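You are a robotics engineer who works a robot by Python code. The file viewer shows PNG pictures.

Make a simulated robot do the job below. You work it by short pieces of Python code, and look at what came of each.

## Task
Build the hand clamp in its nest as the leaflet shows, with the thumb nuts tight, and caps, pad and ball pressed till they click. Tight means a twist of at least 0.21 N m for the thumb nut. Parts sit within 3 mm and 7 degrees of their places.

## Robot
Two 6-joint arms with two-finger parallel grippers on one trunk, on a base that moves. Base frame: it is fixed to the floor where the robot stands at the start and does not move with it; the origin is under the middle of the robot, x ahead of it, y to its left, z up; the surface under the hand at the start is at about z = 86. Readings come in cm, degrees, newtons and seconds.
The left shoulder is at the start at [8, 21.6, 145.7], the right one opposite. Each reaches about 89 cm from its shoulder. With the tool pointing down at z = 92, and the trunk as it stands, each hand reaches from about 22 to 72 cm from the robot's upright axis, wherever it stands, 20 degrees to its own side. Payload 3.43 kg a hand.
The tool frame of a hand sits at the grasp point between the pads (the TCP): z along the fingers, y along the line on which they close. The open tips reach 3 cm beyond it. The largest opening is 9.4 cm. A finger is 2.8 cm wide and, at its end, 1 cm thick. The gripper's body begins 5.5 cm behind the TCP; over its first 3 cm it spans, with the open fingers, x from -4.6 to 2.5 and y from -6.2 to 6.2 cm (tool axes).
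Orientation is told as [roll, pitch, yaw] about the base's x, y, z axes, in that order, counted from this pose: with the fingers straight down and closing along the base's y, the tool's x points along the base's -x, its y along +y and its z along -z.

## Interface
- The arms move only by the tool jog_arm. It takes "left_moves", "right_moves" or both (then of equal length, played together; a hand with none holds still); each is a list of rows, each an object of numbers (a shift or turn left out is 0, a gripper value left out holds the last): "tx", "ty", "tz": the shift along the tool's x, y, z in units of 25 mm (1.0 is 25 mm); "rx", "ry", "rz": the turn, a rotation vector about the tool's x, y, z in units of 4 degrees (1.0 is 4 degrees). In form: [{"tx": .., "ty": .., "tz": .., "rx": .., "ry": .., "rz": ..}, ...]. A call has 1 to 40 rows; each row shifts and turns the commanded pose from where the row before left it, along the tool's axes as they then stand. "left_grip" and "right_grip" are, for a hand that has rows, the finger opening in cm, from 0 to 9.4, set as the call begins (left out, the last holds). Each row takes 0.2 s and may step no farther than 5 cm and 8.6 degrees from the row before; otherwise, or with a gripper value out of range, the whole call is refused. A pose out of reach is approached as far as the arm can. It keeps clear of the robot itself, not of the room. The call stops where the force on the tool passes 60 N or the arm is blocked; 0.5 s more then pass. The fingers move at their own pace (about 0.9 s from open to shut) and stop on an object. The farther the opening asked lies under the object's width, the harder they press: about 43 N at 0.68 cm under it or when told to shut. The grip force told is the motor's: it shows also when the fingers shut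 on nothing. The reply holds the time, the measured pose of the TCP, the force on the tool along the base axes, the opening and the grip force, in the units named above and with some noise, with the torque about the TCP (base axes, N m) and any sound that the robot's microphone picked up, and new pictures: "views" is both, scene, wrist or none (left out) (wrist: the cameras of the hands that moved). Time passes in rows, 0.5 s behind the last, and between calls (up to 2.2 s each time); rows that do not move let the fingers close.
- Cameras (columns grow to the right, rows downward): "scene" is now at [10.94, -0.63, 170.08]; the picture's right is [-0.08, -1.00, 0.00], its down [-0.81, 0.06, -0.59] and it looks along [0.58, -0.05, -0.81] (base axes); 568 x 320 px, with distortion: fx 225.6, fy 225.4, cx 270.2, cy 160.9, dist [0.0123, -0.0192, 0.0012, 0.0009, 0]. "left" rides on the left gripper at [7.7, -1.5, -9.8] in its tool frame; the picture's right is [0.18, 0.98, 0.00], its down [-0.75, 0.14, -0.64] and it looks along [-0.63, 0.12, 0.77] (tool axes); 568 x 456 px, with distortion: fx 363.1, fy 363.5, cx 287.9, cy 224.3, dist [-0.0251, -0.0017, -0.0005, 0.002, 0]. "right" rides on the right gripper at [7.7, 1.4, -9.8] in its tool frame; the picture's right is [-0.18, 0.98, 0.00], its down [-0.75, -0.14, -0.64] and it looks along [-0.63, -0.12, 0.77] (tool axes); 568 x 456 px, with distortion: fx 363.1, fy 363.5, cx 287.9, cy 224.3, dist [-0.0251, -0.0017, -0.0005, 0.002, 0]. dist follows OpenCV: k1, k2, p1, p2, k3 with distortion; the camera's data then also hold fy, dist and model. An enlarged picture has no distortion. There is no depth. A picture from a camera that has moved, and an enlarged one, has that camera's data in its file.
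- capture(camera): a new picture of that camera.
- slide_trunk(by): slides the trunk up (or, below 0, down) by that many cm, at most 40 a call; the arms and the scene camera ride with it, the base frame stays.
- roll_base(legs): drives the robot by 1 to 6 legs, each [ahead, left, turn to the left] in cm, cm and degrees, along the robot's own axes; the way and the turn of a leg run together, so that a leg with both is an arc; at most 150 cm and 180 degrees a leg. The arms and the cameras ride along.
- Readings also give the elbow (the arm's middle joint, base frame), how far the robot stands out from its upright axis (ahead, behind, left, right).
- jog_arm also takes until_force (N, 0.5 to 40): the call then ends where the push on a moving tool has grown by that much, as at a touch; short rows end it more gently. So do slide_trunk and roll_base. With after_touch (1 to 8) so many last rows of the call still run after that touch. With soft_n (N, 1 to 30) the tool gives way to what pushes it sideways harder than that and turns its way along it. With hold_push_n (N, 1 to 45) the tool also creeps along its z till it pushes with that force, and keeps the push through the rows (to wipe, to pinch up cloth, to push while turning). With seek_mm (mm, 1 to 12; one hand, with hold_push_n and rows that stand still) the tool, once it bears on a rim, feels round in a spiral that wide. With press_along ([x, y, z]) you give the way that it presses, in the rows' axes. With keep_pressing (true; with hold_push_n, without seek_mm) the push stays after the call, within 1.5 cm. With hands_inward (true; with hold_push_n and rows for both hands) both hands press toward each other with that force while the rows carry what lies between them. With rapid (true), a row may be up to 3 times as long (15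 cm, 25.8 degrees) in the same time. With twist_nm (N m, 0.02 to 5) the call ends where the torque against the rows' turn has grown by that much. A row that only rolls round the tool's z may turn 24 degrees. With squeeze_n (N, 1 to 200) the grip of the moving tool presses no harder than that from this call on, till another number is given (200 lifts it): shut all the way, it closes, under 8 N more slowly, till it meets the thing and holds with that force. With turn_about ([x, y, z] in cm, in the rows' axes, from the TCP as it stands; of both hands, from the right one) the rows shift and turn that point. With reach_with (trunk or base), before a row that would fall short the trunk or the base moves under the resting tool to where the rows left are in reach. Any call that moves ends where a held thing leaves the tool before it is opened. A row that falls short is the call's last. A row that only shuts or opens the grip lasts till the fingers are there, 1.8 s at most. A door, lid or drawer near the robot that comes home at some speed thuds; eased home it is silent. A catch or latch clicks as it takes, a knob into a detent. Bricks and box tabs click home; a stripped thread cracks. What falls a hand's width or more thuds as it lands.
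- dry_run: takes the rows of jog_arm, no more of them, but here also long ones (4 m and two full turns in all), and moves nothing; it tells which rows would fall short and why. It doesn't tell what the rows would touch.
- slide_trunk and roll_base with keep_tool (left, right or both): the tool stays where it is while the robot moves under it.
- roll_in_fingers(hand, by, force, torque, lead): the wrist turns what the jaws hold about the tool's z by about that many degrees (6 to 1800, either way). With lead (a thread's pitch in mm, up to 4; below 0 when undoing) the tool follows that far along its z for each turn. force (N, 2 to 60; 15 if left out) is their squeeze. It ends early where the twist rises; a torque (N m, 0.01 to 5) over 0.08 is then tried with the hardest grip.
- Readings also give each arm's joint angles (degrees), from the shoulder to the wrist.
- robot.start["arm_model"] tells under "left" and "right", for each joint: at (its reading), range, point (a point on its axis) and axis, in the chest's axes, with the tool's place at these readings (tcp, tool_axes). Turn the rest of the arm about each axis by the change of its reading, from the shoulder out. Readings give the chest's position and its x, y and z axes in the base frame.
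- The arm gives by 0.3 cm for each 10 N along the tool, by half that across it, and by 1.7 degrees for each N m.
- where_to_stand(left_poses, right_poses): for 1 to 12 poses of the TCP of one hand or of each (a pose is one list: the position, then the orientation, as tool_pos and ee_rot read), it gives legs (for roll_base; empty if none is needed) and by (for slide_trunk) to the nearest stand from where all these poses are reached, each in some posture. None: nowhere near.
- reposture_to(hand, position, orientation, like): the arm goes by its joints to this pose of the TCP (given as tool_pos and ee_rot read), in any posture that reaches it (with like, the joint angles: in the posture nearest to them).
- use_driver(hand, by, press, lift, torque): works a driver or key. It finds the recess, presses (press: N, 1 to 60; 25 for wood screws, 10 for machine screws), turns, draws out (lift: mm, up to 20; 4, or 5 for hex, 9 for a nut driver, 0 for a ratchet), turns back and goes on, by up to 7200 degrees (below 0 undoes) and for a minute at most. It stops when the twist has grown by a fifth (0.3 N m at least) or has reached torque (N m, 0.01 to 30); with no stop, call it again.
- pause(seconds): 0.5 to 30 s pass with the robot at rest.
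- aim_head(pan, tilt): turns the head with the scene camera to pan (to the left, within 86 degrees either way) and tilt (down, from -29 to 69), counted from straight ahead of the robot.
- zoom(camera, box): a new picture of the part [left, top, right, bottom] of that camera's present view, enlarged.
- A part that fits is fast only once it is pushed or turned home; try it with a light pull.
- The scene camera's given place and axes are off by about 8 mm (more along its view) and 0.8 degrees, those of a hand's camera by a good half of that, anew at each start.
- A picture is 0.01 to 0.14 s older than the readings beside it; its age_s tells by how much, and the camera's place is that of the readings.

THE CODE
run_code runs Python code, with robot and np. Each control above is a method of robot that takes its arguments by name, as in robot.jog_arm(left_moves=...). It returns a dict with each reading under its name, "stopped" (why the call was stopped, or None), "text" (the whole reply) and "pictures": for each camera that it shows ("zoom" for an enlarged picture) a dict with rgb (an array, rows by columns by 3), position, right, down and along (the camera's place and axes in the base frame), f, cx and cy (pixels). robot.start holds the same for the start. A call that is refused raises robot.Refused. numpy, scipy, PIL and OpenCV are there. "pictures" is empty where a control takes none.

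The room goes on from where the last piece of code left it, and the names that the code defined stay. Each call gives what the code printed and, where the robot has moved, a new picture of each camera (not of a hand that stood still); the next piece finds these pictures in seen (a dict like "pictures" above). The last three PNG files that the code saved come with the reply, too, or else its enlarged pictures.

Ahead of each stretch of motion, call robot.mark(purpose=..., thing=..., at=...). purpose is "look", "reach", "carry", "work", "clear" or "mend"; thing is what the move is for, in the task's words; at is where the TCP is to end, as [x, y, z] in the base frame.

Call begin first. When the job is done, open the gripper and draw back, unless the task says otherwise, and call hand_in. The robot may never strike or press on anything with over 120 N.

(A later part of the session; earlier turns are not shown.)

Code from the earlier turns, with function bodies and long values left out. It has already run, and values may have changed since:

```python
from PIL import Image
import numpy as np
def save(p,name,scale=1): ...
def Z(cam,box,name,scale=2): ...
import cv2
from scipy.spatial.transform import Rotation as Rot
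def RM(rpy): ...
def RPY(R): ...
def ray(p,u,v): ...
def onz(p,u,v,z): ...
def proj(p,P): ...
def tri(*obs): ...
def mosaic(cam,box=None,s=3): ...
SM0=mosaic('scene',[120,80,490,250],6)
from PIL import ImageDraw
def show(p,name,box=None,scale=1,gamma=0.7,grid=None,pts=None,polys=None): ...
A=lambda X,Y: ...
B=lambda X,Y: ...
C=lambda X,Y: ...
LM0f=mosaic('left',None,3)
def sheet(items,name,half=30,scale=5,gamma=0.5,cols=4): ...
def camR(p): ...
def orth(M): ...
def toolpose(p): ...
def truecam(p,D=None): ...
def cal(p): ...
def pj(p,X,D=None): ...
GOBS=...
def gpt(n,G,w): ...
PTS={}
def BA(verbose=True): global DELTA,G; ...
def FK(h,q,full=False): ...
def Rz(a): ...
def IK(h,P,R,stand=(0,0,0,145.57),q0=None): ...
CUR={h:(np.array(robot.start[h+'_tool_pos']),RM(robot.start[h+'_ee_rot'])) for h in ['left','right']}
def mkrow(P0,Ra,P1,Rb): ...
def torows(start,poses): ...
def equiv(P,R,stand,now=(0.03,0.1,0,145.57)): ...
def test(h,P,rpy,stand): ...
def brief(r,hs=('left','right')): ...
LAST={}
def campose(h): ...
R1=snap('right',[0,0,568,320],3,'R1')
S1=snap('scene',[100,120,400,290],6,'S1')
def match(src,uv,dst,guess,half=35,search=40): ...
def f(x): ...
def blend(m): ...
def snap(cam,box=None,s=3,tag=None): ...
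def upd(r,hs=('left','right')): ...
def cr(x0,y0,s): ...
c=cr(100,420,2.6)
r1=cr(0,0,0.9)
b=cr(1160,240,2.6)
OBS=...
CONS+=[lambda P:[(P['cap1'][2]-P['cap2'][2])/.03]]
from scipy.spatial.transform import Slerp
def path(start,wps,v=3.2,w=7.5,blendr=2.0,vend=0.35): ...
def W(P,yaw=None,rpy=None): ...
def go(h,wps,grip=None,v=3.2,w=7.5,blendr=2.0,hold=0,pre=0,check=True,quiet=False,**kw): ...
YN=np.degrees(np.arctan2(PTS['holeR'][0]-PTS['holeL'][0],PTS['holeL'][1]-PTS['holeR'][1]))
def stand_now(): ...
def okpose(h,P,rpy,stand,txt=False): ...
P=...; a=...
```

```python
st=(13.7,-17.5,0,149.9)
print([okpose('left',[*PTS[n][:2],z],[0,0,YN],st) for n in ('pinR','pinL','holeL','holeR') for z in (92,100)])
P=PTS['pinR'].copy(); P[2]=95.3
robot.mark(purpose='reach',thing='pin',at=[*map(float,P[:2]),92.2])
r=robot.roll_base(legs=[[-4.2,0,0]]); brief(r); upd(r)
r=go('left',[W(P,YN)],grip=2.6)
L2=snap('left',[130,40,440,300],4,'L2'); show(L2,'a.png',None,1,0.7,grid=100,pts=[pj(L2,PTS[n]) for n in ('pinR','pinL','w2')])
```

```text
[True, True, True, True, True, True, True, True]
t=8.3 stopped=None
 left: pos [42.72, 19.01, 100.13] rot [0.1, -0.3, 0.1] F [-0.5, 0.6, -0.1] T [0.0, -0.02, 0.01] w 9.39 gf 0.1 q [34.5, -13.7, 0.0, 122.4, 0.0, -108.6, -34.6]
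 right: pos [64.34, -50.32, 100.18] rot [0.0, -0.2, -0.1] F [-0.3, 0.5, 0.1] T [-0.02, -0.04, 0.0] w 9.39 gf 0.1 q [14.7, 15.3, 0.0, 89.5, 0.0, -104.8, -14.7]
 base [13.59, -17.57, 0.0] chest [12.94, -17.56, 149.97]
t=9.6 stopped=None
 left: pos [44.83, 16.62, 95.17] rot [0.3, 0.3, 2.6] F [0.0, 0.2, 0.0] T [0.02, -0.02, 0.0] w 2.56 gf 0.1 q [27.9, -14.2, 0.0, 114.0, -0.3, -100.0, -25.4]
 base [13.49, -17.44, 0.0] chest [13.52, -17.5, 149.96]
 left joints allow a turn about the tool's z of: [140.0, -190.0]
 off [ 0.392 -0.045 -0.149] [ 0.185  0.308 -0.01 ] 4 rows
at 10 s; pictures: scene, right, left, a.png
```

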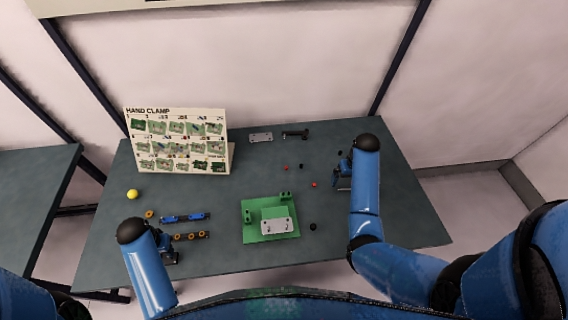

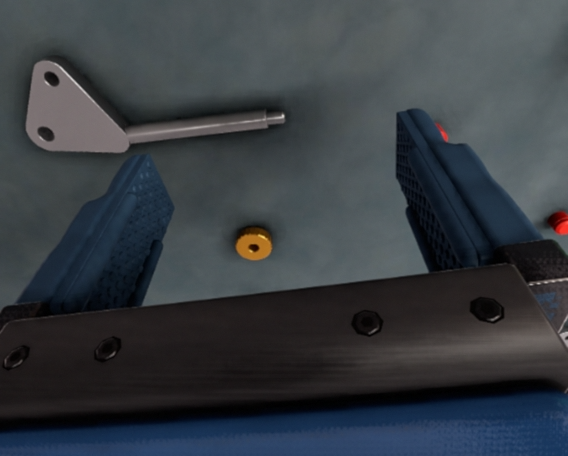

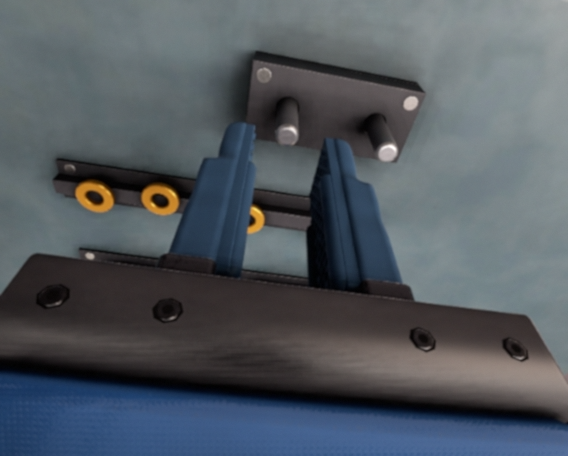

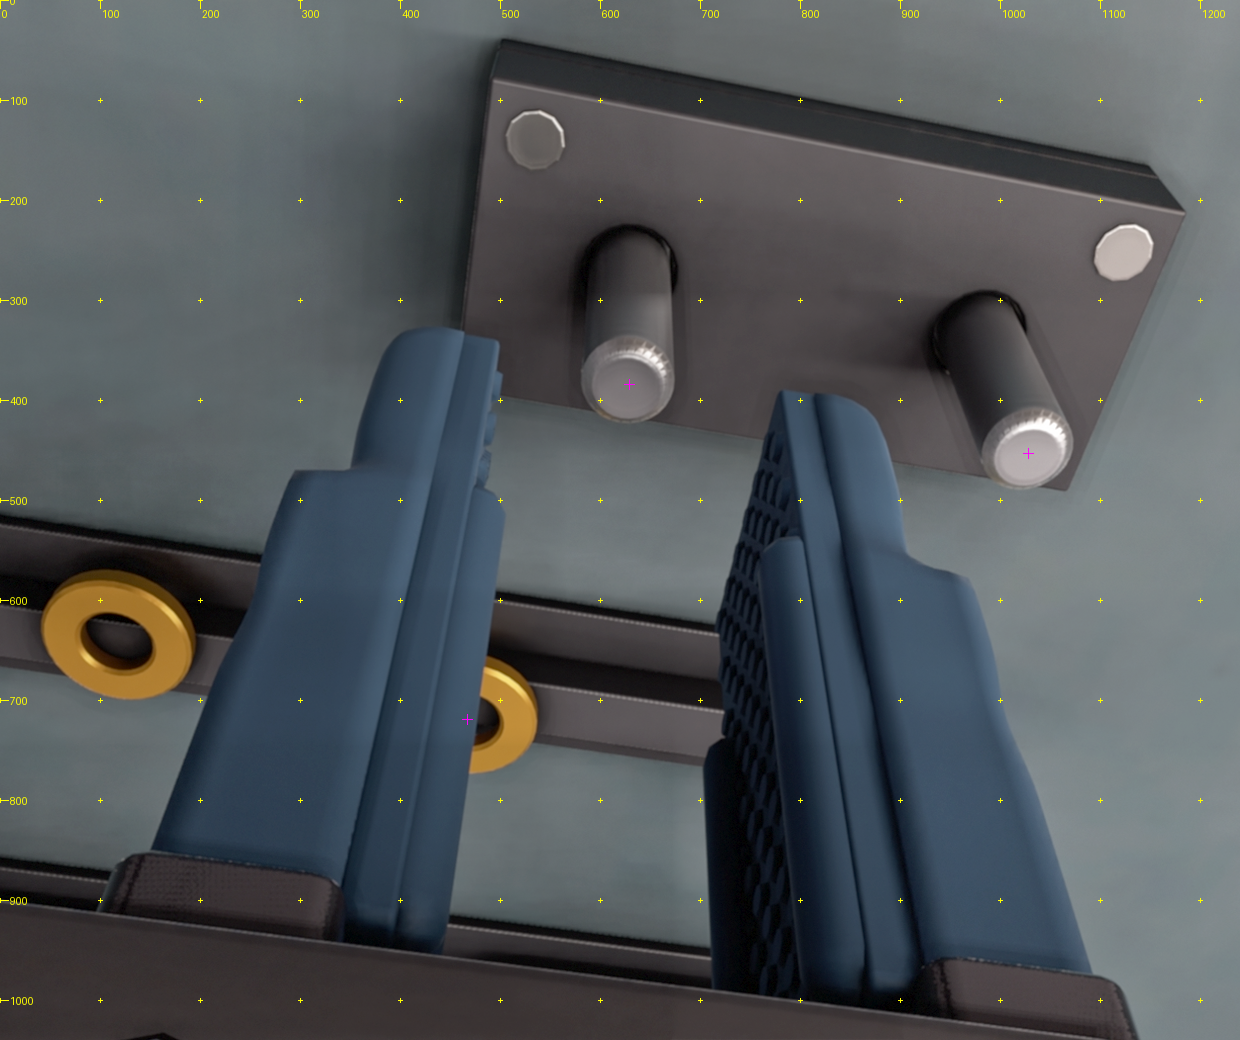

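```python
R2=snap('right',[0,20,568,300],3,'R2')
OBS+=[(L2,'pinR',628.5,386,1.5),(L2,'pinL',1027.5,453.5,1.5),(L2,'riv1',1123,252.5,1.5)]
print(onz(cal(L2),630,271,87.45),onz(cal(L2),628.5,386,90.58),onz(cal(L2),981,333,87.45),onz(cal(L2),1027.5,453.5,90.58))
P=onz(cal(L2),628.5,386,90.58); P[2]=91.7
r=go('left',[W(P,YN)],v=2.0)
def grip(h,w,n=1,**kw):
    r=robot.jog_arm(**{h+'_moves':[{'tx':0}]*n,h+'_grip':w},**kw); upd(r,(h,)); brief(r,(h,)); return r
r=grip('left',0)
L3=snap('left',[180,60,400,260],4,'L3'); show(L3,'a.png',None,1,0.7,grid=100)
```

```text
[44.463 16.661 87.45 ] [44.487 16.661 90.58 ] [44.242 21.197 87.45 ] [44.275 21.149 90.58 ]
t=10.9 stopped=None
 left: pos [44.49, 16.76, 91.64] rot [-0.3, 0.1, 2.6] F [0.1, -0.1, 0.5] T [0.0, 0.0, 0.02] w 2.56 gf 0.2 q [28.7, -14.6, 0.0, 108.1, 0.2, -93.7, -26.1]
 base [13.49, -17.44, 0.0] chest [13.59, -17.46, 149.94]
 left joints allow a turn about the tool's z of: [140.0, -190.0]
 off [ 0.042  0.055 -0.024] [-0.299  0.086  0.025] 4 rows
t=12.5 stopped=None
 left: pos [44.45, 16.76, 91.64] rot [-0.3, 0.1, 2.6] F [0.6, 0.3, 0.5] T [-0.02, -0.03, 0.0] w 0.84 gf 43.2 q [28.7, -14.7, 0.0, 108.2, 0.2, -93.7, -26.1]
 base [13.49, -17.44, 0.0] chest [13.62, -17.45, 149.94]
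 left joints allow a turn about the tool's z of: [140.0, -190.0]
at 12 s; pictures: scene, left, a.png
```

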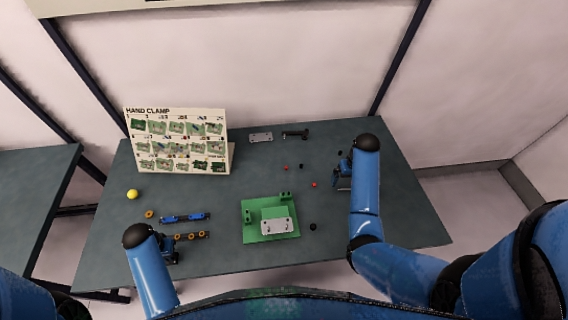

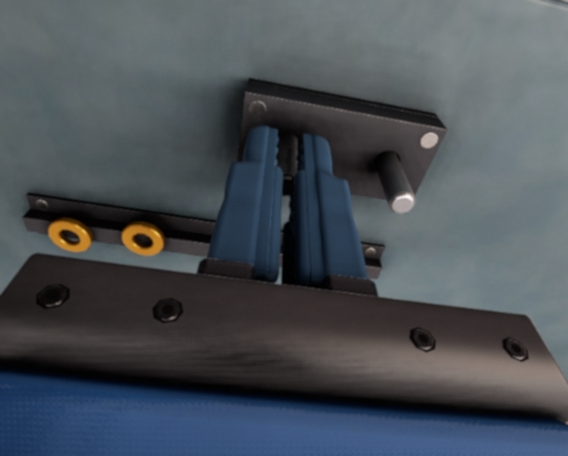

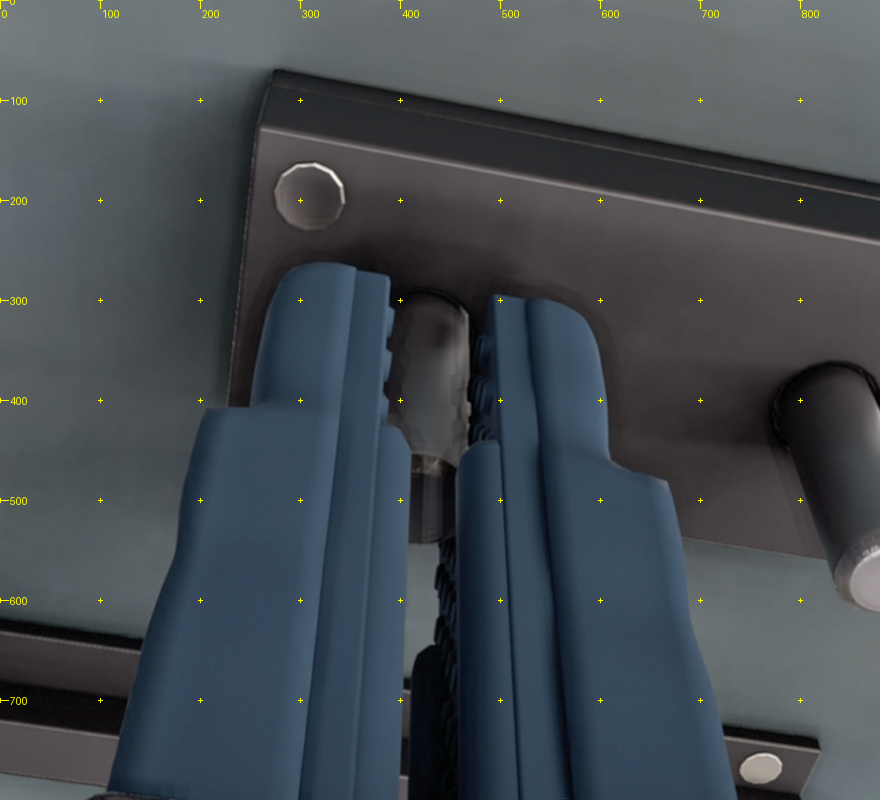

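```python
P0=CUR['left'][0].copy(); H=PTS['holeR']
robot.mark(purpose='carry',thing='pin',at=[float(H[0]),float(H[1]),94.5])
r=go('left',[W(P0+[0,0,4.5],YN),W([48,8,99.5],YN),W([H[0],-12,99.5],YN),W([H[0],H[1]+1,99.3],YN),W([H[0],H[1],96.6],YN)],v=3.6,blendr=1.5)
L4=snap('left',[100,0,568,280],4,'L4'); show(L4,'a.png',None,0.85,0.7,grid=100,pts=[pj(L4,PTS[n]) for n in ('holeR','holeL','studR','studL','blkFR','blkFL','postNR','postNRb','nestNR')])
```

```text
t=16.3 stopped=None
 left: pos [54.23, -26.71, 96.65] rot [0.1, 0.1, 2.6] F [0.5, 0.2, -0.6] T [0.03, 0.03, -0.01] w 0.84 gf 42.8 q [-43.5, 15.2, 0.0, 83.5, -0.1, -98.8, 46.0]
 base [13.49, -17.44, 0.0] chest [13.62, -17.44, 149.94]
 left joints allow a turn about the tool's z of: [210.0, -120.0]
 off [-0.108 -0.026  0.028] [ 0.051  0.018 -0.01 ] 17 rows
at 16 s; pictures: scene, left, a.png
```

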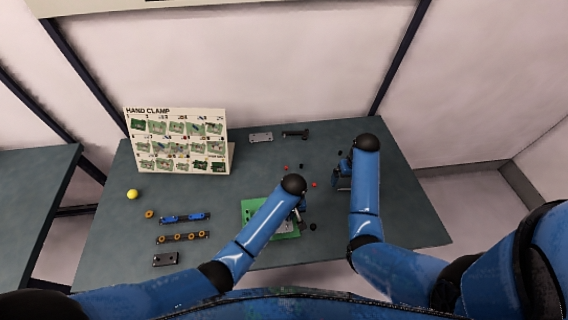

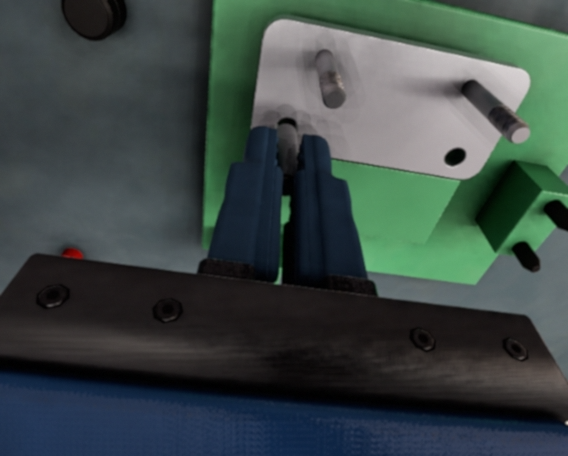

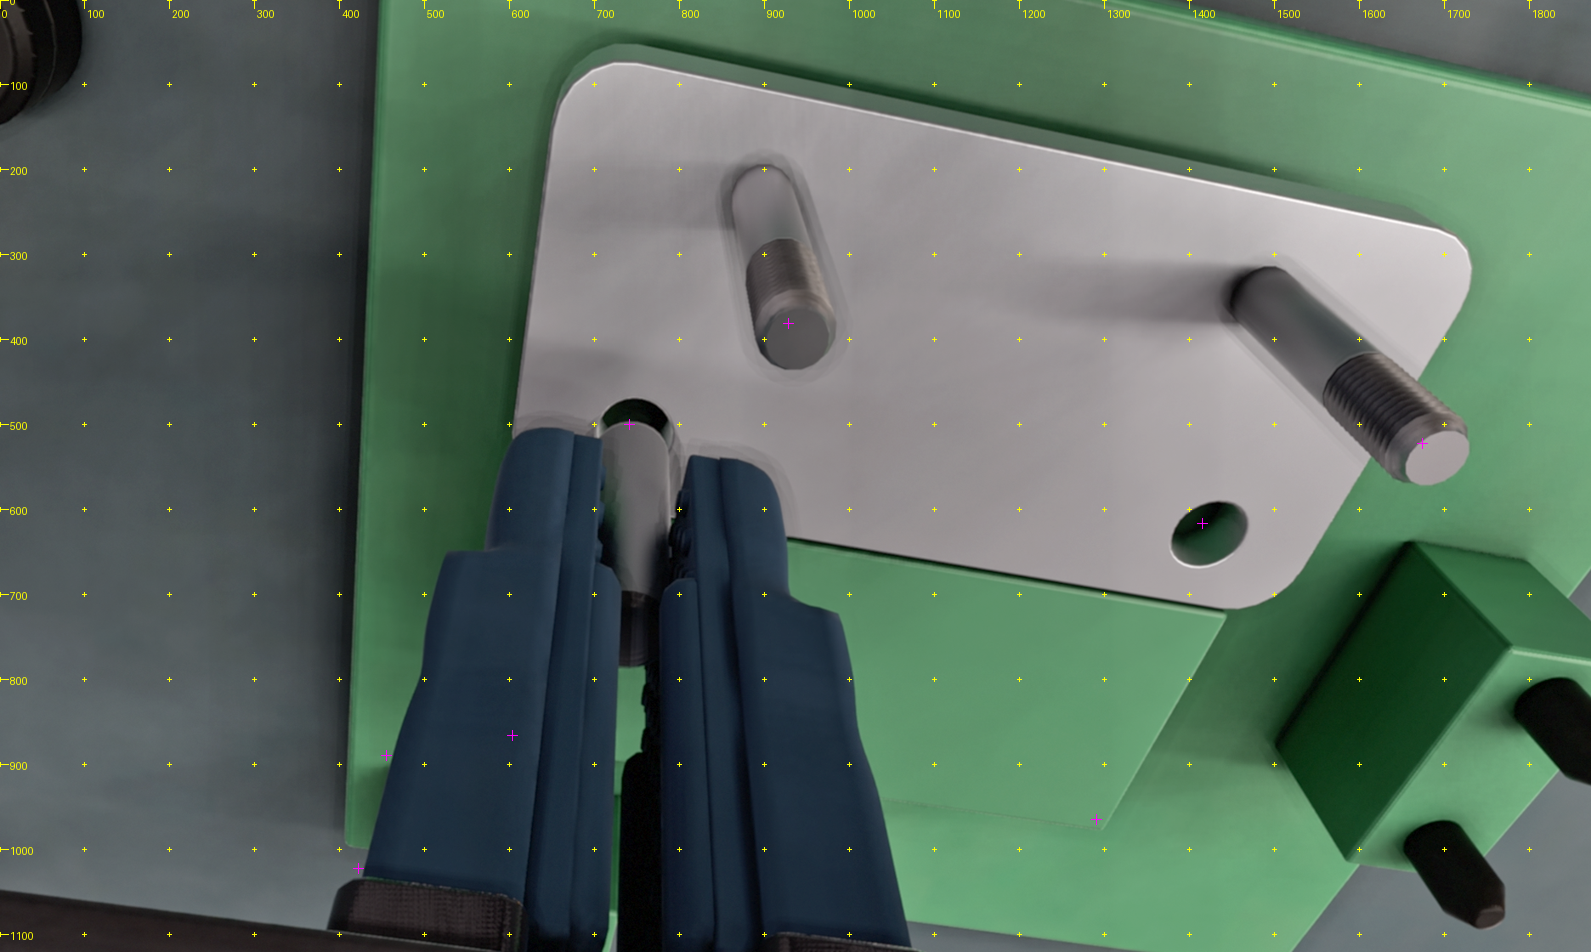

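```python
from scipy.ndimage import map_coordinates, gaussian_filter
EX=np.array([1.,0,0]);EY=np.array([0,1.,0]);EZ=np.array([0,0,1.])
def rect(p,C,half=3,ppc=100,ex=EX,ey=EY,gamma=0.6):
    hx,hy=(half,half) if np.isscalar(half) else half
    a=hx-np.arange(int(2*hx*ppc))/ppc; b=hy-np.arange(int(2*hy*ppc))/ppc
    X=np.asarray(C,float)+a[:,None,None]*ex+b[None,:,None]*ey
    uv=pj(p,X).astype(np.float32)
    im=cv2.remap(p['rgb'],uv[...,0],uv[...,1],cv2.INTER_CUBIC)
    return Image.fromarray((255*(im/255.)**gamma).astype(np.uint8)),lambda Q:((hy-(np.asarray(Q)-C)@ey)*ppc,(hx-(np.asarray(Q)-C)@ex)*ppc)
def circ(C,r,ex=EX,ey=EY,n=48):
    t=np.linspace(0,2*np.pi,n+1); return np.asarray(C,float)+r*(np.cos(t)[:,None]*ex+np.sin(t)[:,None]*ey)
def fitc(p,C,r,ex=EX,ey=EY,search=0.25,arc=(0,360),fixr=False,sign=0,rtol=0.08):
    """circle edge fit in the plane through C; sign=+1: brighter outside, -1: darker outside"""
    C=np.asarray(C,float); ppc=min(200,max(80,1.5*np.linalg.norm(pj(p,C+ey)-pj(p,C)))); half=r+search+rtol+0.15
    I,_=rect(p,C,half,ppc,ex,ey,0.5); g=np.asarray(I).astype(float)
    sg=max(1.0,ppc/np.linalg.norm(pj(p,C+ey)-pj(p,C))*0.8)
    gy=np.stack([gaussian_filter(g[...,k],sg,order=(1,0)) for k in range(3)]); gx=np.stack([gaussian_filter(g[...,k],sg,order=(0,1)) for k in range(3)])
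    t=np.radians(np.linspace(arc[0],arc[1],90,endpoint=False)); ca,sa=np.cos(t),np.sin(t)
    def score(a,b,rr):
        a=np.atleast_1d(a)[:,None];b=np.atleast_1d(b)[:,None]
        row=(half-(a+rr*ca))*ppc; col=(half-(b+rr*sa))*ppc
        d=np.stack([-(map_coordinates(gy[k],[row,col],order=1)*ca+map_coordinates(gx[k],[row,col],order=1)*sa) for k in range(3)])
        m=np.sqrt((d**2).mean(0)) if sign==0 else np.maximum(0,sign*d.mean(0))
        return np.sqrt(m+1e-6).mean(-1)
    st=1.0/ppc*max(1,sg*0.8); gr=np.arange(-search,search+1e-6,st); aa,bb=[x.ravel() for x in np.meshgrid(gr,gr)]
    best=(-1,)
    for rr in ([r] if fixr else np.arange(r-rtol,r+rtol+1e-6,st)):
        s=score(aa,bb,rr); i=s.argmax()
        if s[i]>best[0]: best=(s[i],aa[i],bb[i],rr)
    from scipy.optimize import minimize
    x0=np.array(best[1:]); o=minimize(lambda x:-score(x[0],x[1],r if fixr else x[2])[0],x0,method='Nelder-Mead',options=dict(initial_simplex=np.vstack([x0,x0+np.eye(3)*st]),xatol=1e-4))
    a,b,rr=o.x
    return C+a*ex+b*ey,(r if fixr else rr),-o.fun
def csheet(items,name,half=1.0,size=380,cols=4,gamma=0.6):
    """items: (view,C,r[,ex,ey])"""
    rows=-(-len(items)//cols); out=Image.new('RGB',(min(cols,len(items))*size,rows*size))
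    for i,it in enumerate(items):
        p,C,r=it[:3]; ex,ey=it[3:5] if len(it)>3 else (EX,EY); hf=max(half,r*1.5)
        I,T=rect(p,C,hf,size/2/hf,ex,ey,gamma); d=ImageDraw.Draw(I)
        for Q in circ(C,r,ex,ey,36):
            x,y=T(Q); d.ellipse([x-1,y-1,x+1,y+1],fill=(255,0,255))
        x,y=T(C); d.line([x-4,y,x+4,y],fill=(255,0,255)); d.line([x,y-4,x,y+4],fill=(255,0,255)); d.text((4,4),f'{i} {np.round(C,2)} r={r:.2f} half={hf:.2f}',fill=(255,255,0))
        out.paste(I,((i%cols)*size,(i//cols)*size))
    out.save(name)
it=[]
for n,rr,kw in [('holeL',.55,{}),('holeR',.55,dict(arc=(100,260))),('studR',.3,{}),('studL',.3,{})]:
    c,r_,s=fitc(L4,PTS[n],rr,search=0.3,**kw); print(n,c-PTS[n],r_,s); it.append((L4,c,r_))
csheet(it,'a.png')
L4z=snap('left',[250,100,345,215],6,'L4z')
t,R=toolpose(L4z)
show(L4z,'b.png',None,1.8,0.6,grid=50,polys=[pj(L4z,t+circ([0,0,z],0.5)@R.T) for z in (1.1,3,5.2)])
```

```text
holeL [0.129 0.178 0.   ] 0.5436541417941249 4.646717791264705
holeR [0.104 0.088 0.   ] 0.505745627842684 5.225998065365374
studR [0.046 0.08  0.   ] 0.3903722552057771 2.78027514807143
studL [0.104 0.245 0.   ] 0.3043993784641337 3.4237512458543216
at 16 s; pictures: a.png, b.png
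```

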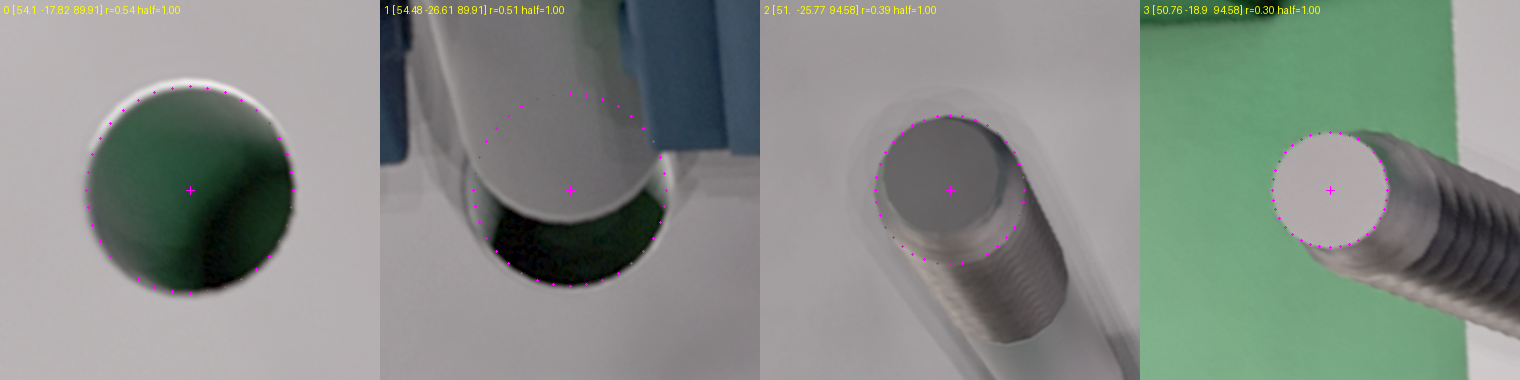

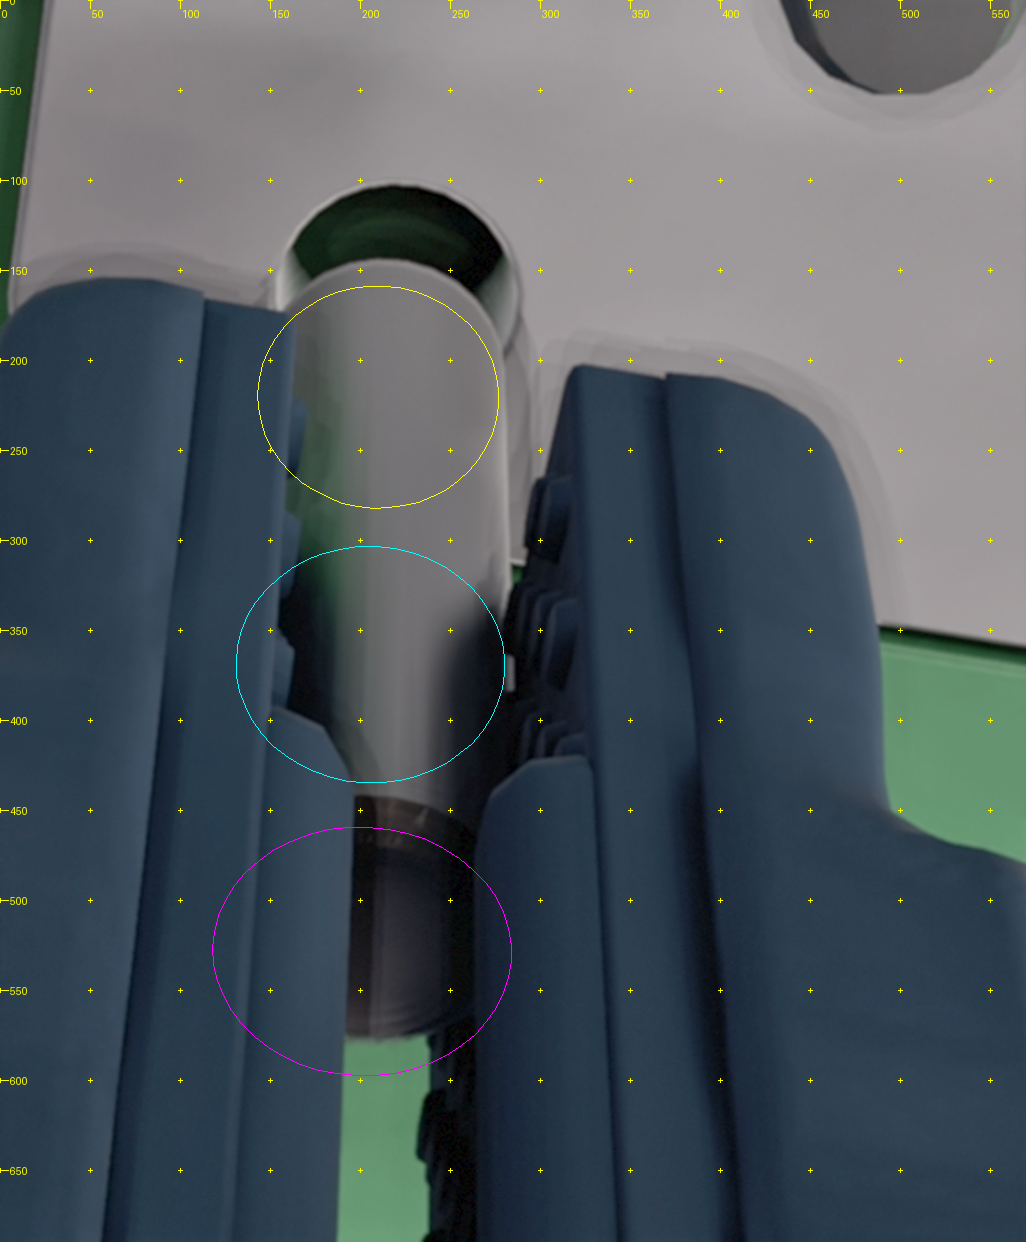

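```python
def addc(v,n,c,s=1.5): OBS.append((v,n,*pj(v,c),s))
addc(L4,'holeL',it[0][1]); addc(L4,'studL',it[3][1])
c,r_,s=fitc(L4,it[2][1]+[0.07,0.03,0],0.305,search=0.05,fixr=True); addc(L4,'studR',c); print(c)
c,r_,s=fitc(L4,it[1][1]+[0.04,0,0],0.543,search=0.06,fixr=True,arc=(110,250)); addc(L4,'holeR',c,2.5); print(c)
OBS.append((L4,'blkFL',1103/0.85,829/0.85,3))
GOBS+=[(L2,L2,'tA+',779,390.5,2,2.56),(L2,L2,'tA-',499.5,340.5,2,2.56)]
BA()
def app(v,n):
    o=[o for o in OBS if o[0] is v and o[1]==n][-1]; return onz(cal(v),o[2],o[3],PTS[n][2])
for n in ('holeR','holeL','studR','studL'): print(n,app(L4,n),app(L4,n)-PTS[n])
print(CUR['left'][0],toolpose(L4)[0], CUR['left'][0]+CUR['left'][1]@[0,0,5.5])
```

```text
[ 51.081 -25.719  94.585]
[ 54.526 -26.598  89.907]
cost 65.080330241323 n 193
scene [ 0.042  0.937 -0.613 -0.77  -0.262  0.102] +- [0.135 0.241 0.125 0.17  0.092 0.064]
left [ 0.282  0.35   0.209  0.162 -0.523 -0.085] +- [0.013 0.074 0.088 0.175 0.06  0.039]
right [ 0.441  0.219  0.414  0.165  0.419 -0.294] +- [0.017 0.074 0.088 0.177 0.069 0.04 ]
G [ 1.354  2.997  2.344 -6.327  2.176  3.965  0.066] [0.009 0.095 0.04  0.102 0.011 0.02  0.015]
armA [ 98.366 -41.018  86.975] +- [0.187 0.094 0.243]
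armC [102.852 -42.828  86.975] +- [0.201 0.099 0.244]
armE1 [103.176 -29.829  86.974] +- [0.203 0.076 0.244]
armE2 [101.288 -29.653  86.975] +- [0.197 0.074 0.244]
armTip [ 98.54  -30.599  86.705] +- [0.255 0.087 0.306]
blkFL [ 59.843 -16.736  89.985] +- [0.055 0.031 0.123]
blkFR [ 60.354 -27.362  89.977] +- [0.058 0.035 0.124]
cap1 [ 80.559 -29.408  87.086] +- [0.111 0.051 0.152]
cap2 [ 70.653 -40.672  87.087] +- [0.078 0.05  0.15 ]
cv1 [101.884 -15.243  86.644] +- [0.181 0.06  0.23 ]
cv2 [102.189 -21.946  86.644] +- [0.182 0.065 0.231]
cv3 [ 98.459 -14.398  86.645] +- [0.172 0.057 0.23 ]
cv4 [ 98.838 -23.087  86.644] +- [0.173 0.064 0.231]
hB [ 65.442 -66.58   87.055] +- [0.103 0.15  0.199]
hTip [ 67.327 -50.48   86.677] +- [0.101 0.075 0.262]
holeL [ 53.922 -17.974  90.055] +- [0.047 0.031 0.119]
holeR [ 54.335 -26.667  90.053] +- [0.051 0.035 0.12 ]
lp [59.45  17.602 89.937] +- [0.068 0.04  0.128]
lp2 [59.261 22.076 89.938] +- [0.069 0.052 0.129]
nestFL [65.498 -8.497 86.941] +- [0.09  0.04  0.149]
nestNL [47.639 -9.249 86.934] +- [0.059 0.035 0.148]
nestNR [ 48.608 -31.138  86.935] +- [0.053 0.037 0.143]
nut1 [62.203 28.782 87.298] +- [0.102 0.088 0.178]
pinL [44.231 21.144 90.678] +- [0.047 0.041 0.128]
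pinR [44.424 16.653 90.681] +- [0.046 0.033 0.126]
postNR [ 63.891 -29.65   90.289] +- [0.071 0.038 0.135]
postNRb [ 63.896 -29.667  86.99 ] +- [0.072 0.039 0.143]
riv1 [42.803 22.454 87.632] +- [0.05  0.048 0.151]
riv2 [51.505  4.756 86.247] +- [0.055 0.032 0.121]
sp1 [ 80.736 -36.473  87.825] +- [0.175 0.087 0.26 ]
studL [ 50.586 -19.109  94.763] +- [0.041 0.032 0.115]
studR [ 50.894 -25.819  94.758] +- [0.041 0.029 0.115]
uh [59.655 11.552 87.356] +- [0.066 0.036 0.129]
uh2 [59.853  7.12  87.355] +- [0.066 0.039 0.13 ]
w1 [51.719 21.492 87.341] +- [0.058 0.042 0.122]
w2 [52.112 15.804 87.343] +- [0.058 0.039 0.123]
w3 [51.787 10.451 87.34 ] +- [0.058 0.038 0.123]
w4 [52.475  6.547 87.34 ] +- [0.054 0.032 0.12 ]
view errs [0.067 0.052 0.065 0.018 0.031 0.044]
holeR [ 54.446 -26.613  90.053] [0.111 0.054 0.   ]
holeL [ 54.022 -17.872  90.055] [0.1   0.101 0.   ]
studR [ 50.993 -25.748  94.758] [0.099 0.071 0.   ]
studL [ 50.677 -18.994  94.763] [0.091 0.115 0.   ]
[ 54.27  -26.72   96.628] [ 54.27  -26.72   96.628] [ 54.268 -26.715  91.128]
at 16 s; pictures: none, as the robot has not moved
```

```python
def lower(h,tgt,dz,R=None,first=0.4,step=0.35,F=6,**kw):
    """shift to tgt xy while sinking 'first', then sink on to dz in all, till force F"""
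    P,Rn=CUR[h]; R=Rn if R is None else R
    poses=[(np.array([tgt[0],tgt[1],P[2]-first/2]),R),(np.array([tgt[0],tgt[1],P[2]-first]),R)]
    n=int(np.ceil((dz-first)/step))
    poses+=[(np.array([tgt[0],tgt[1],P[2]-first-(dz-first)*(i+1)/n]),R) for i in range(n)]
    r=robot.jog_arm(**{h+'_moves':torows(CUR[h],poses)},until_force=F,**kw); upd(r,(h,)); brief(r,(h,))
    print(' now',CUR[h][0],'xy off',CUR[h][0][:2]-tgt[:2],'sank',P[2]-CUR[h][0][2]); return r
tg=app(L4,'holeR')
r=lower('left',tg,3.0)
v=snap('left',[200,60,420,230],4,'L5'); show(v,'a.png',None,1.2,0.6,grid=100)
```

```text
t=18.1 stopped=stopped in row 7 (left hand): the force on the tool changed by as much as was asked; the commanded pose now lies on the row's line, as far along as the tool got
 left: pos [54.49, -26.62, 95.11] rot [0.1, 0.1, 2.6] F [0.4, 0.2, -0.6] T [0.01, -0.03, 0.0] w 0.84 gf 42.6 q [-43.2, 15.3, 0.0, 80.9, -0.1, -96.2, 45.7]
 base [13.5, -17.44, 0.0] chest [13.63, -17.46, 149.94]
 left joints allow a turn about the tool's z of: [210.0, -120.0] | stopped in row 7 (left hand): the force on the tool changed by as much as was asked; the commanded pose now lies on the row's line, as far along as the tool got
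 now [ 54.533 -26.599  95.148] xy off [0.087 0.014] sank 1.4807484096205599
at 18 s; pictures: scene, left, a.png
```

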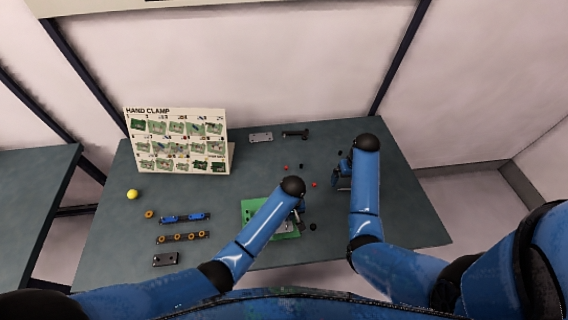

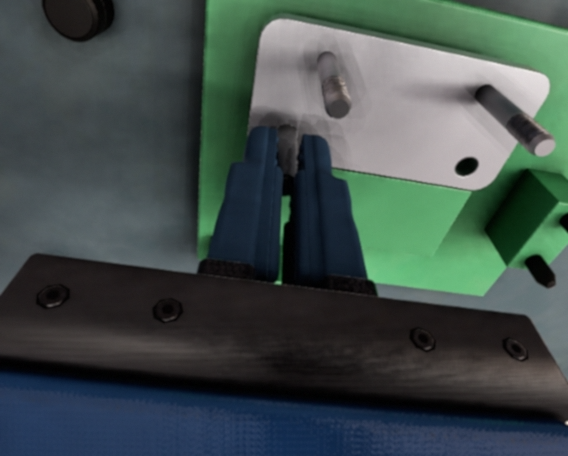

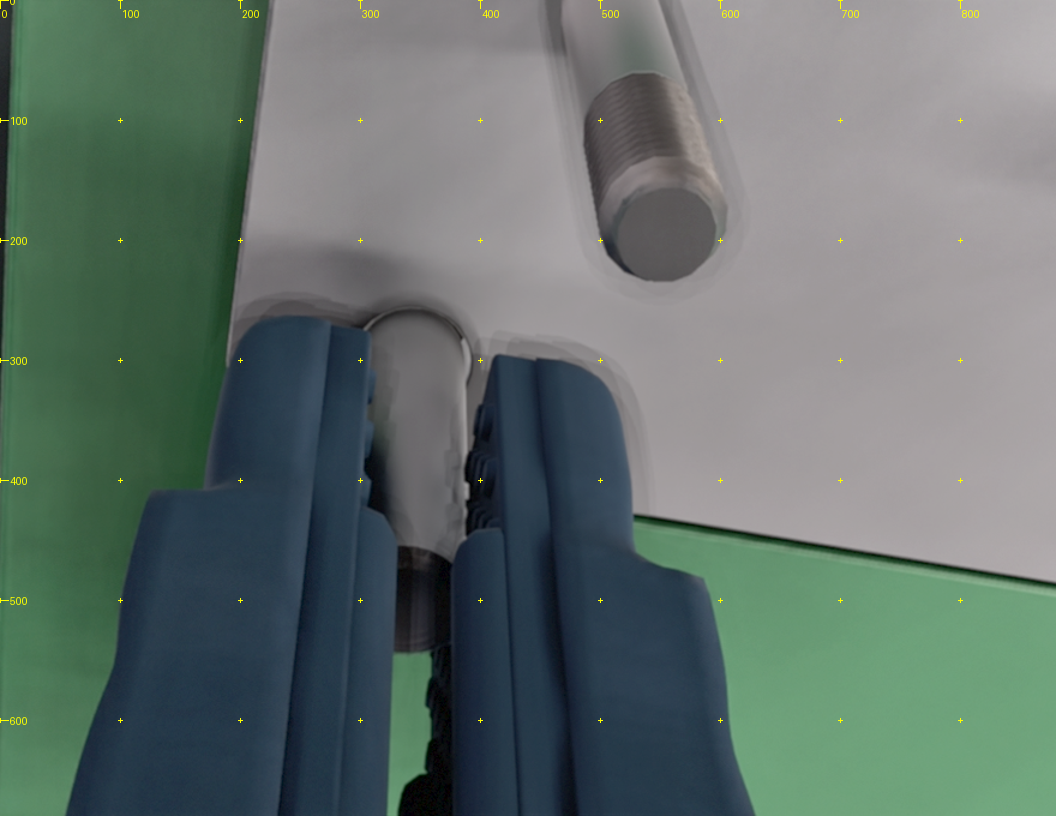

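```python
v=snap('left',[440,140,500,190],6,'L5h'); show(v,'a.png',None,3,0.45,grid=50,polys=[pj(v,circ(PTS['holeL']+[0.1,0.1,-d],0.54)) for d in (0,0.5,1.0)])
show(S1,'b.png',[940,640,1200,780],5,0.5,grid=20,polys=[pj(S1,circ(PTS['holeL']+[0,0,-d],0.54)) for d in (0,1.0)])
U=Rz(YN)@[0,-1,0]; V=Rz(YN)@[1,0,0]
I,T=rect(L4,PTS['holeL']+U*4.35-V*4.75+[0.1,0.1,-0.5],(1.5,6),120,EZ,-U); d=ImageDraw.Draw(I)
for z in np.arange(-1.4,0.6,0.2):
    x,y=T(PTS['holeL']+U*4.35-V*4.75+[0.1,0.1,z]); d.line([x-8,y,x+8,y],fill=(255,0,255)); d.text((x+10,y-5),f'{z:.1f}',fill=(255,255,0))
I.save('c.png')
```

```text
at 18 s; pictures: a.png, b.png, c.png
```

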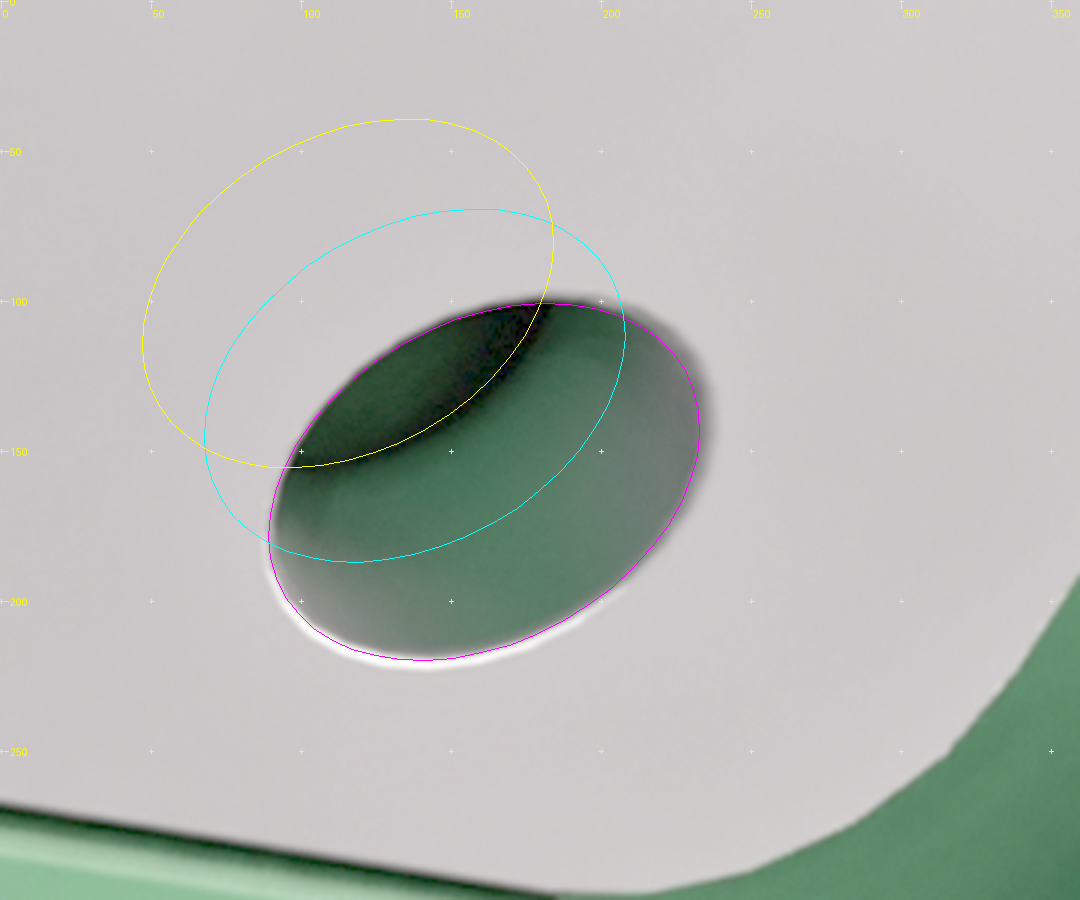

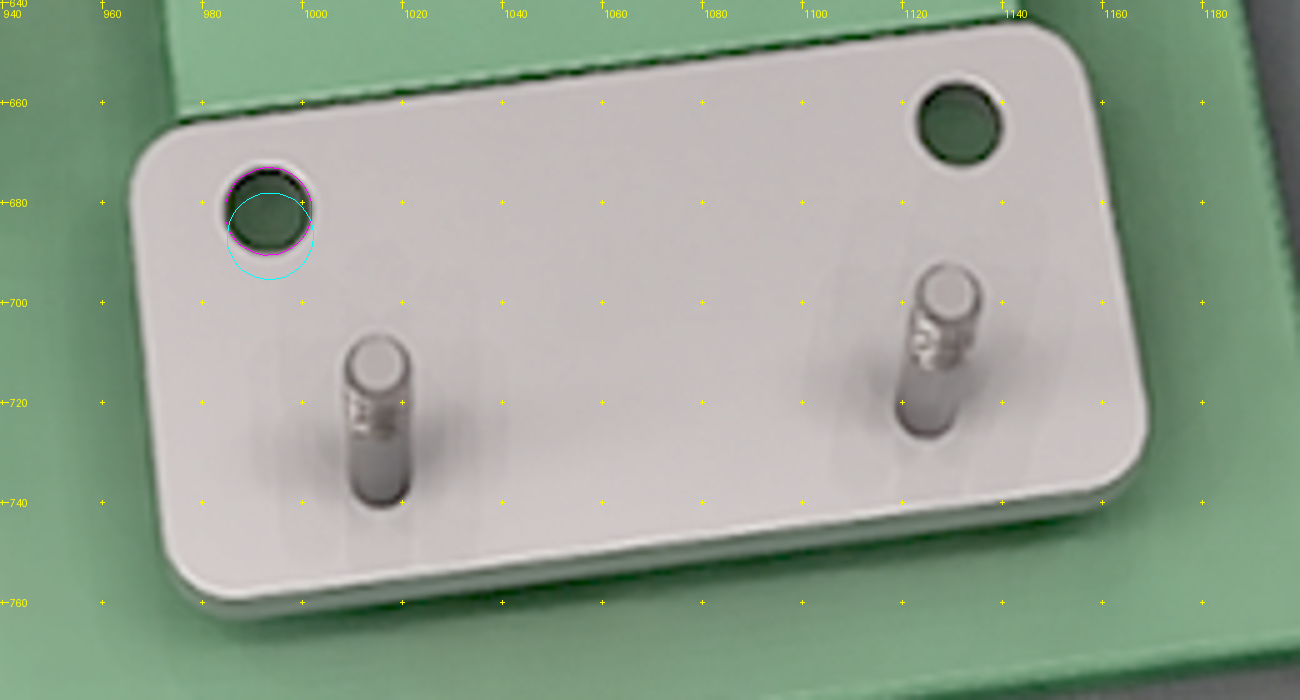

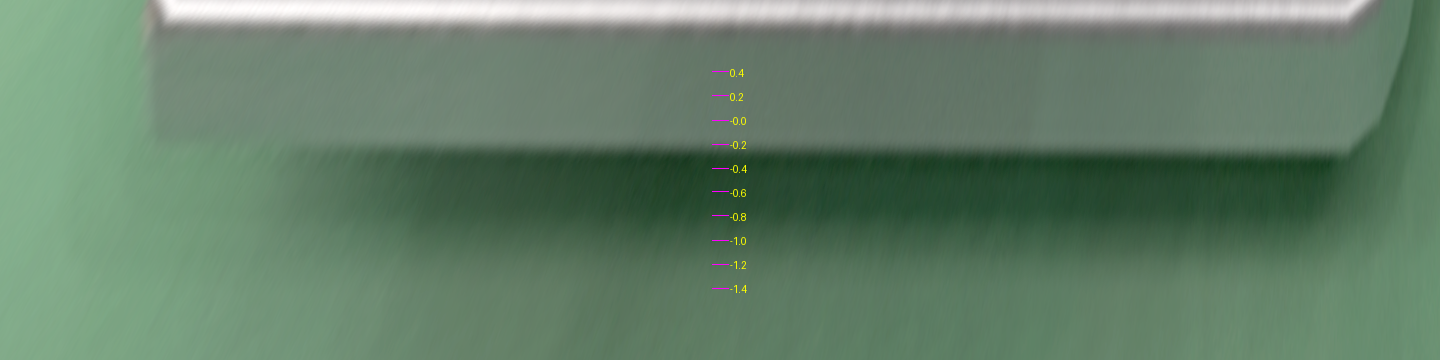

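```python
robot.mark(purpose='work',thing='pin',at=[54.5,-26.6,94.6])
def push(h,n,rows=5,**kw):
    P=CUR[h][0].copy()
    r=robot.jog_arm(**{h+'_moves':[{'tx':0}]*rows},hold_push_n=n,**kw); upd(r,(h,)); brief(r,(h,)); print(' moved',CUR[h][0]-P); return r
r=push('left',8,6)
v=snap('left',[200,60,420,230],4,'L6'); show(v,'a.png',None,1.2,0.6,grid=100)
```

```text
t=19.5 stopped=None
 left: pos [54.59, -26.74, 94.27] rot [0.1, -0.2, 2.6] F [1.5, 1.2, 9.2] T [0.1, -0.03, 0.02] w 0.84 gf 43.0 q [-43.2, 15.3, 0.0, 79.2, -0.2, -94.6, 45.8]
 base [13.49, -17.44, 0.0] chest [13.57, -17.42, 149.95]
 left joints allow a turn about the tool's z of: [210.0, -120.0]
 moved [ 0.061 -0.111 -0.844]
at 20 s; pictures: scene, left, a.png
```

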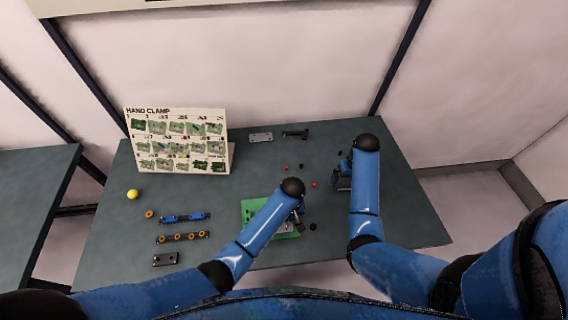

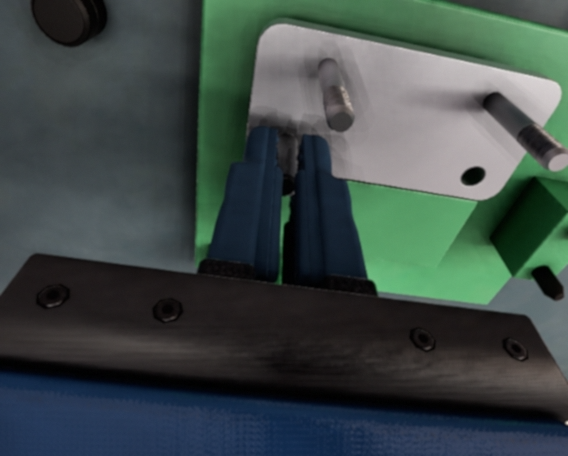

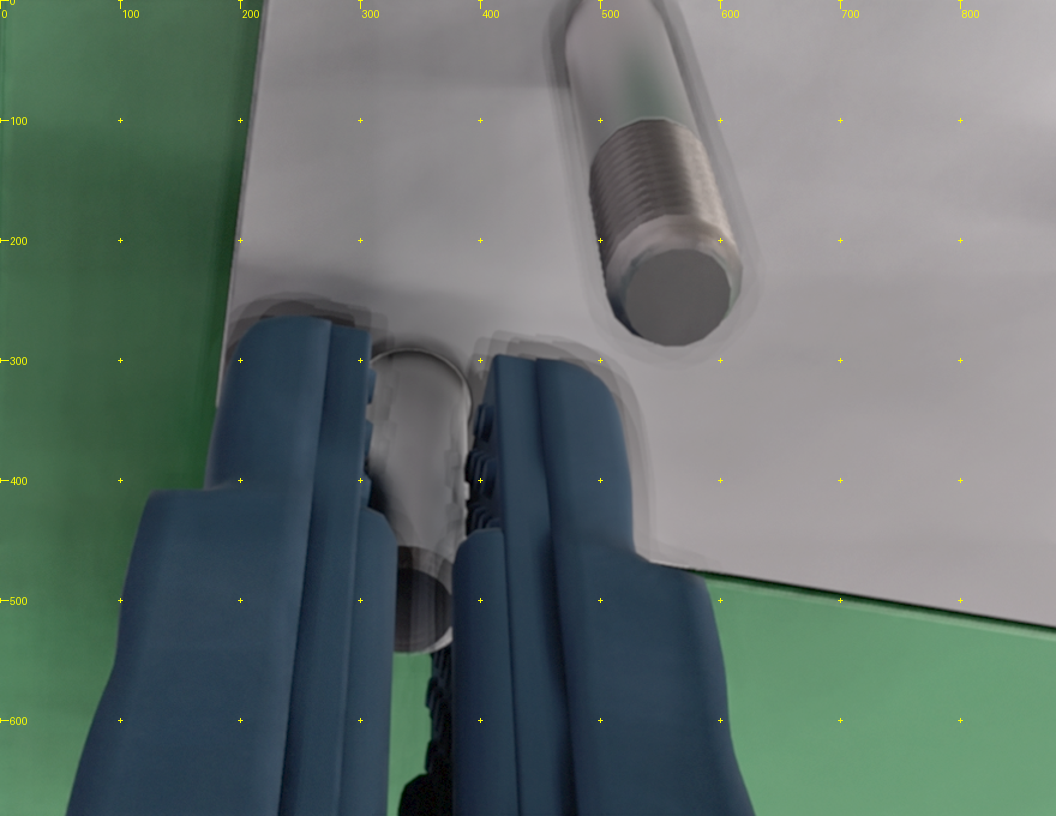

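```python
P0=CUR['left'][0].copy(); P=PTS['pinL']
robot.mark(purpose='clear',thing='pin',at=[float(P0[0]),float(P0[1]),99.3])
r=grip('left',2.4)
robot.mark(purpose='reach',thing='pin',at=[float(P[0]),float(P[1]),91.7])
r=go('left',[W([P0[0],P0[1],99.5],YN),W([P0[0],-13,99.5],YN),W([P[0]+0.5,P[1]-3,97.5],YN),W([P[0],P[1],95],YN)],v=3.8,blendr=1.5)
v=snap('left',[200,60,420,230],4,'L7')
c,r_,s=fitc(v,PTS['pinL'],0.35,search=0.25); print(c,r_); csheet([(v,c,r_)],'a.png')
S2=snap('scene',[225,180,320,250],6,'S2'); show(S2,'b.png',None,2.5,0.7)
```

```text
t=20.9 stopped=None
 left: pos [54.63, -26.74, 94.24] rot [0.2, 0.1, 2.5] F [0.2, -0.3, -0.1] T [-0.01, 0.02, -0.01] w 2.46 gf 0.0 q [-43.1, 15.4, 0.0, 79.1, -0.1, -94.7, 45.7]
 base [13.49, -17.44, 0.0] chest [13.62, -17.47, 149.93]
 left joints allow a turn about the tool's z of: [210.0, -120.0]
t=25.3 stopped=None
 left: pos [43.92, 21.25, 94.5] rot [0.0, -0.1, 2.6] F [0.3, -0.2, 0.1] T [0.01, 0.0, 0.01] w 2.46 gf 0.0 q [37.6, -11.7, 0.0, 110.7, 0.0, -99.0, -35.0]
 base [13.49, -17.44, 0.0] chest [13.62, -17.44, 149.94]
 left joints allow a turn about the tool's z of: [130.0, -200.0]
 off [-0.313  0.179 -0.47 ] [ 0.041 -0.096 -0.112] 17 rows
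[44.308 21.103 90.678] 0.3797619282584579
at 25 s; pictures: scene, left, a.png, b.png
```

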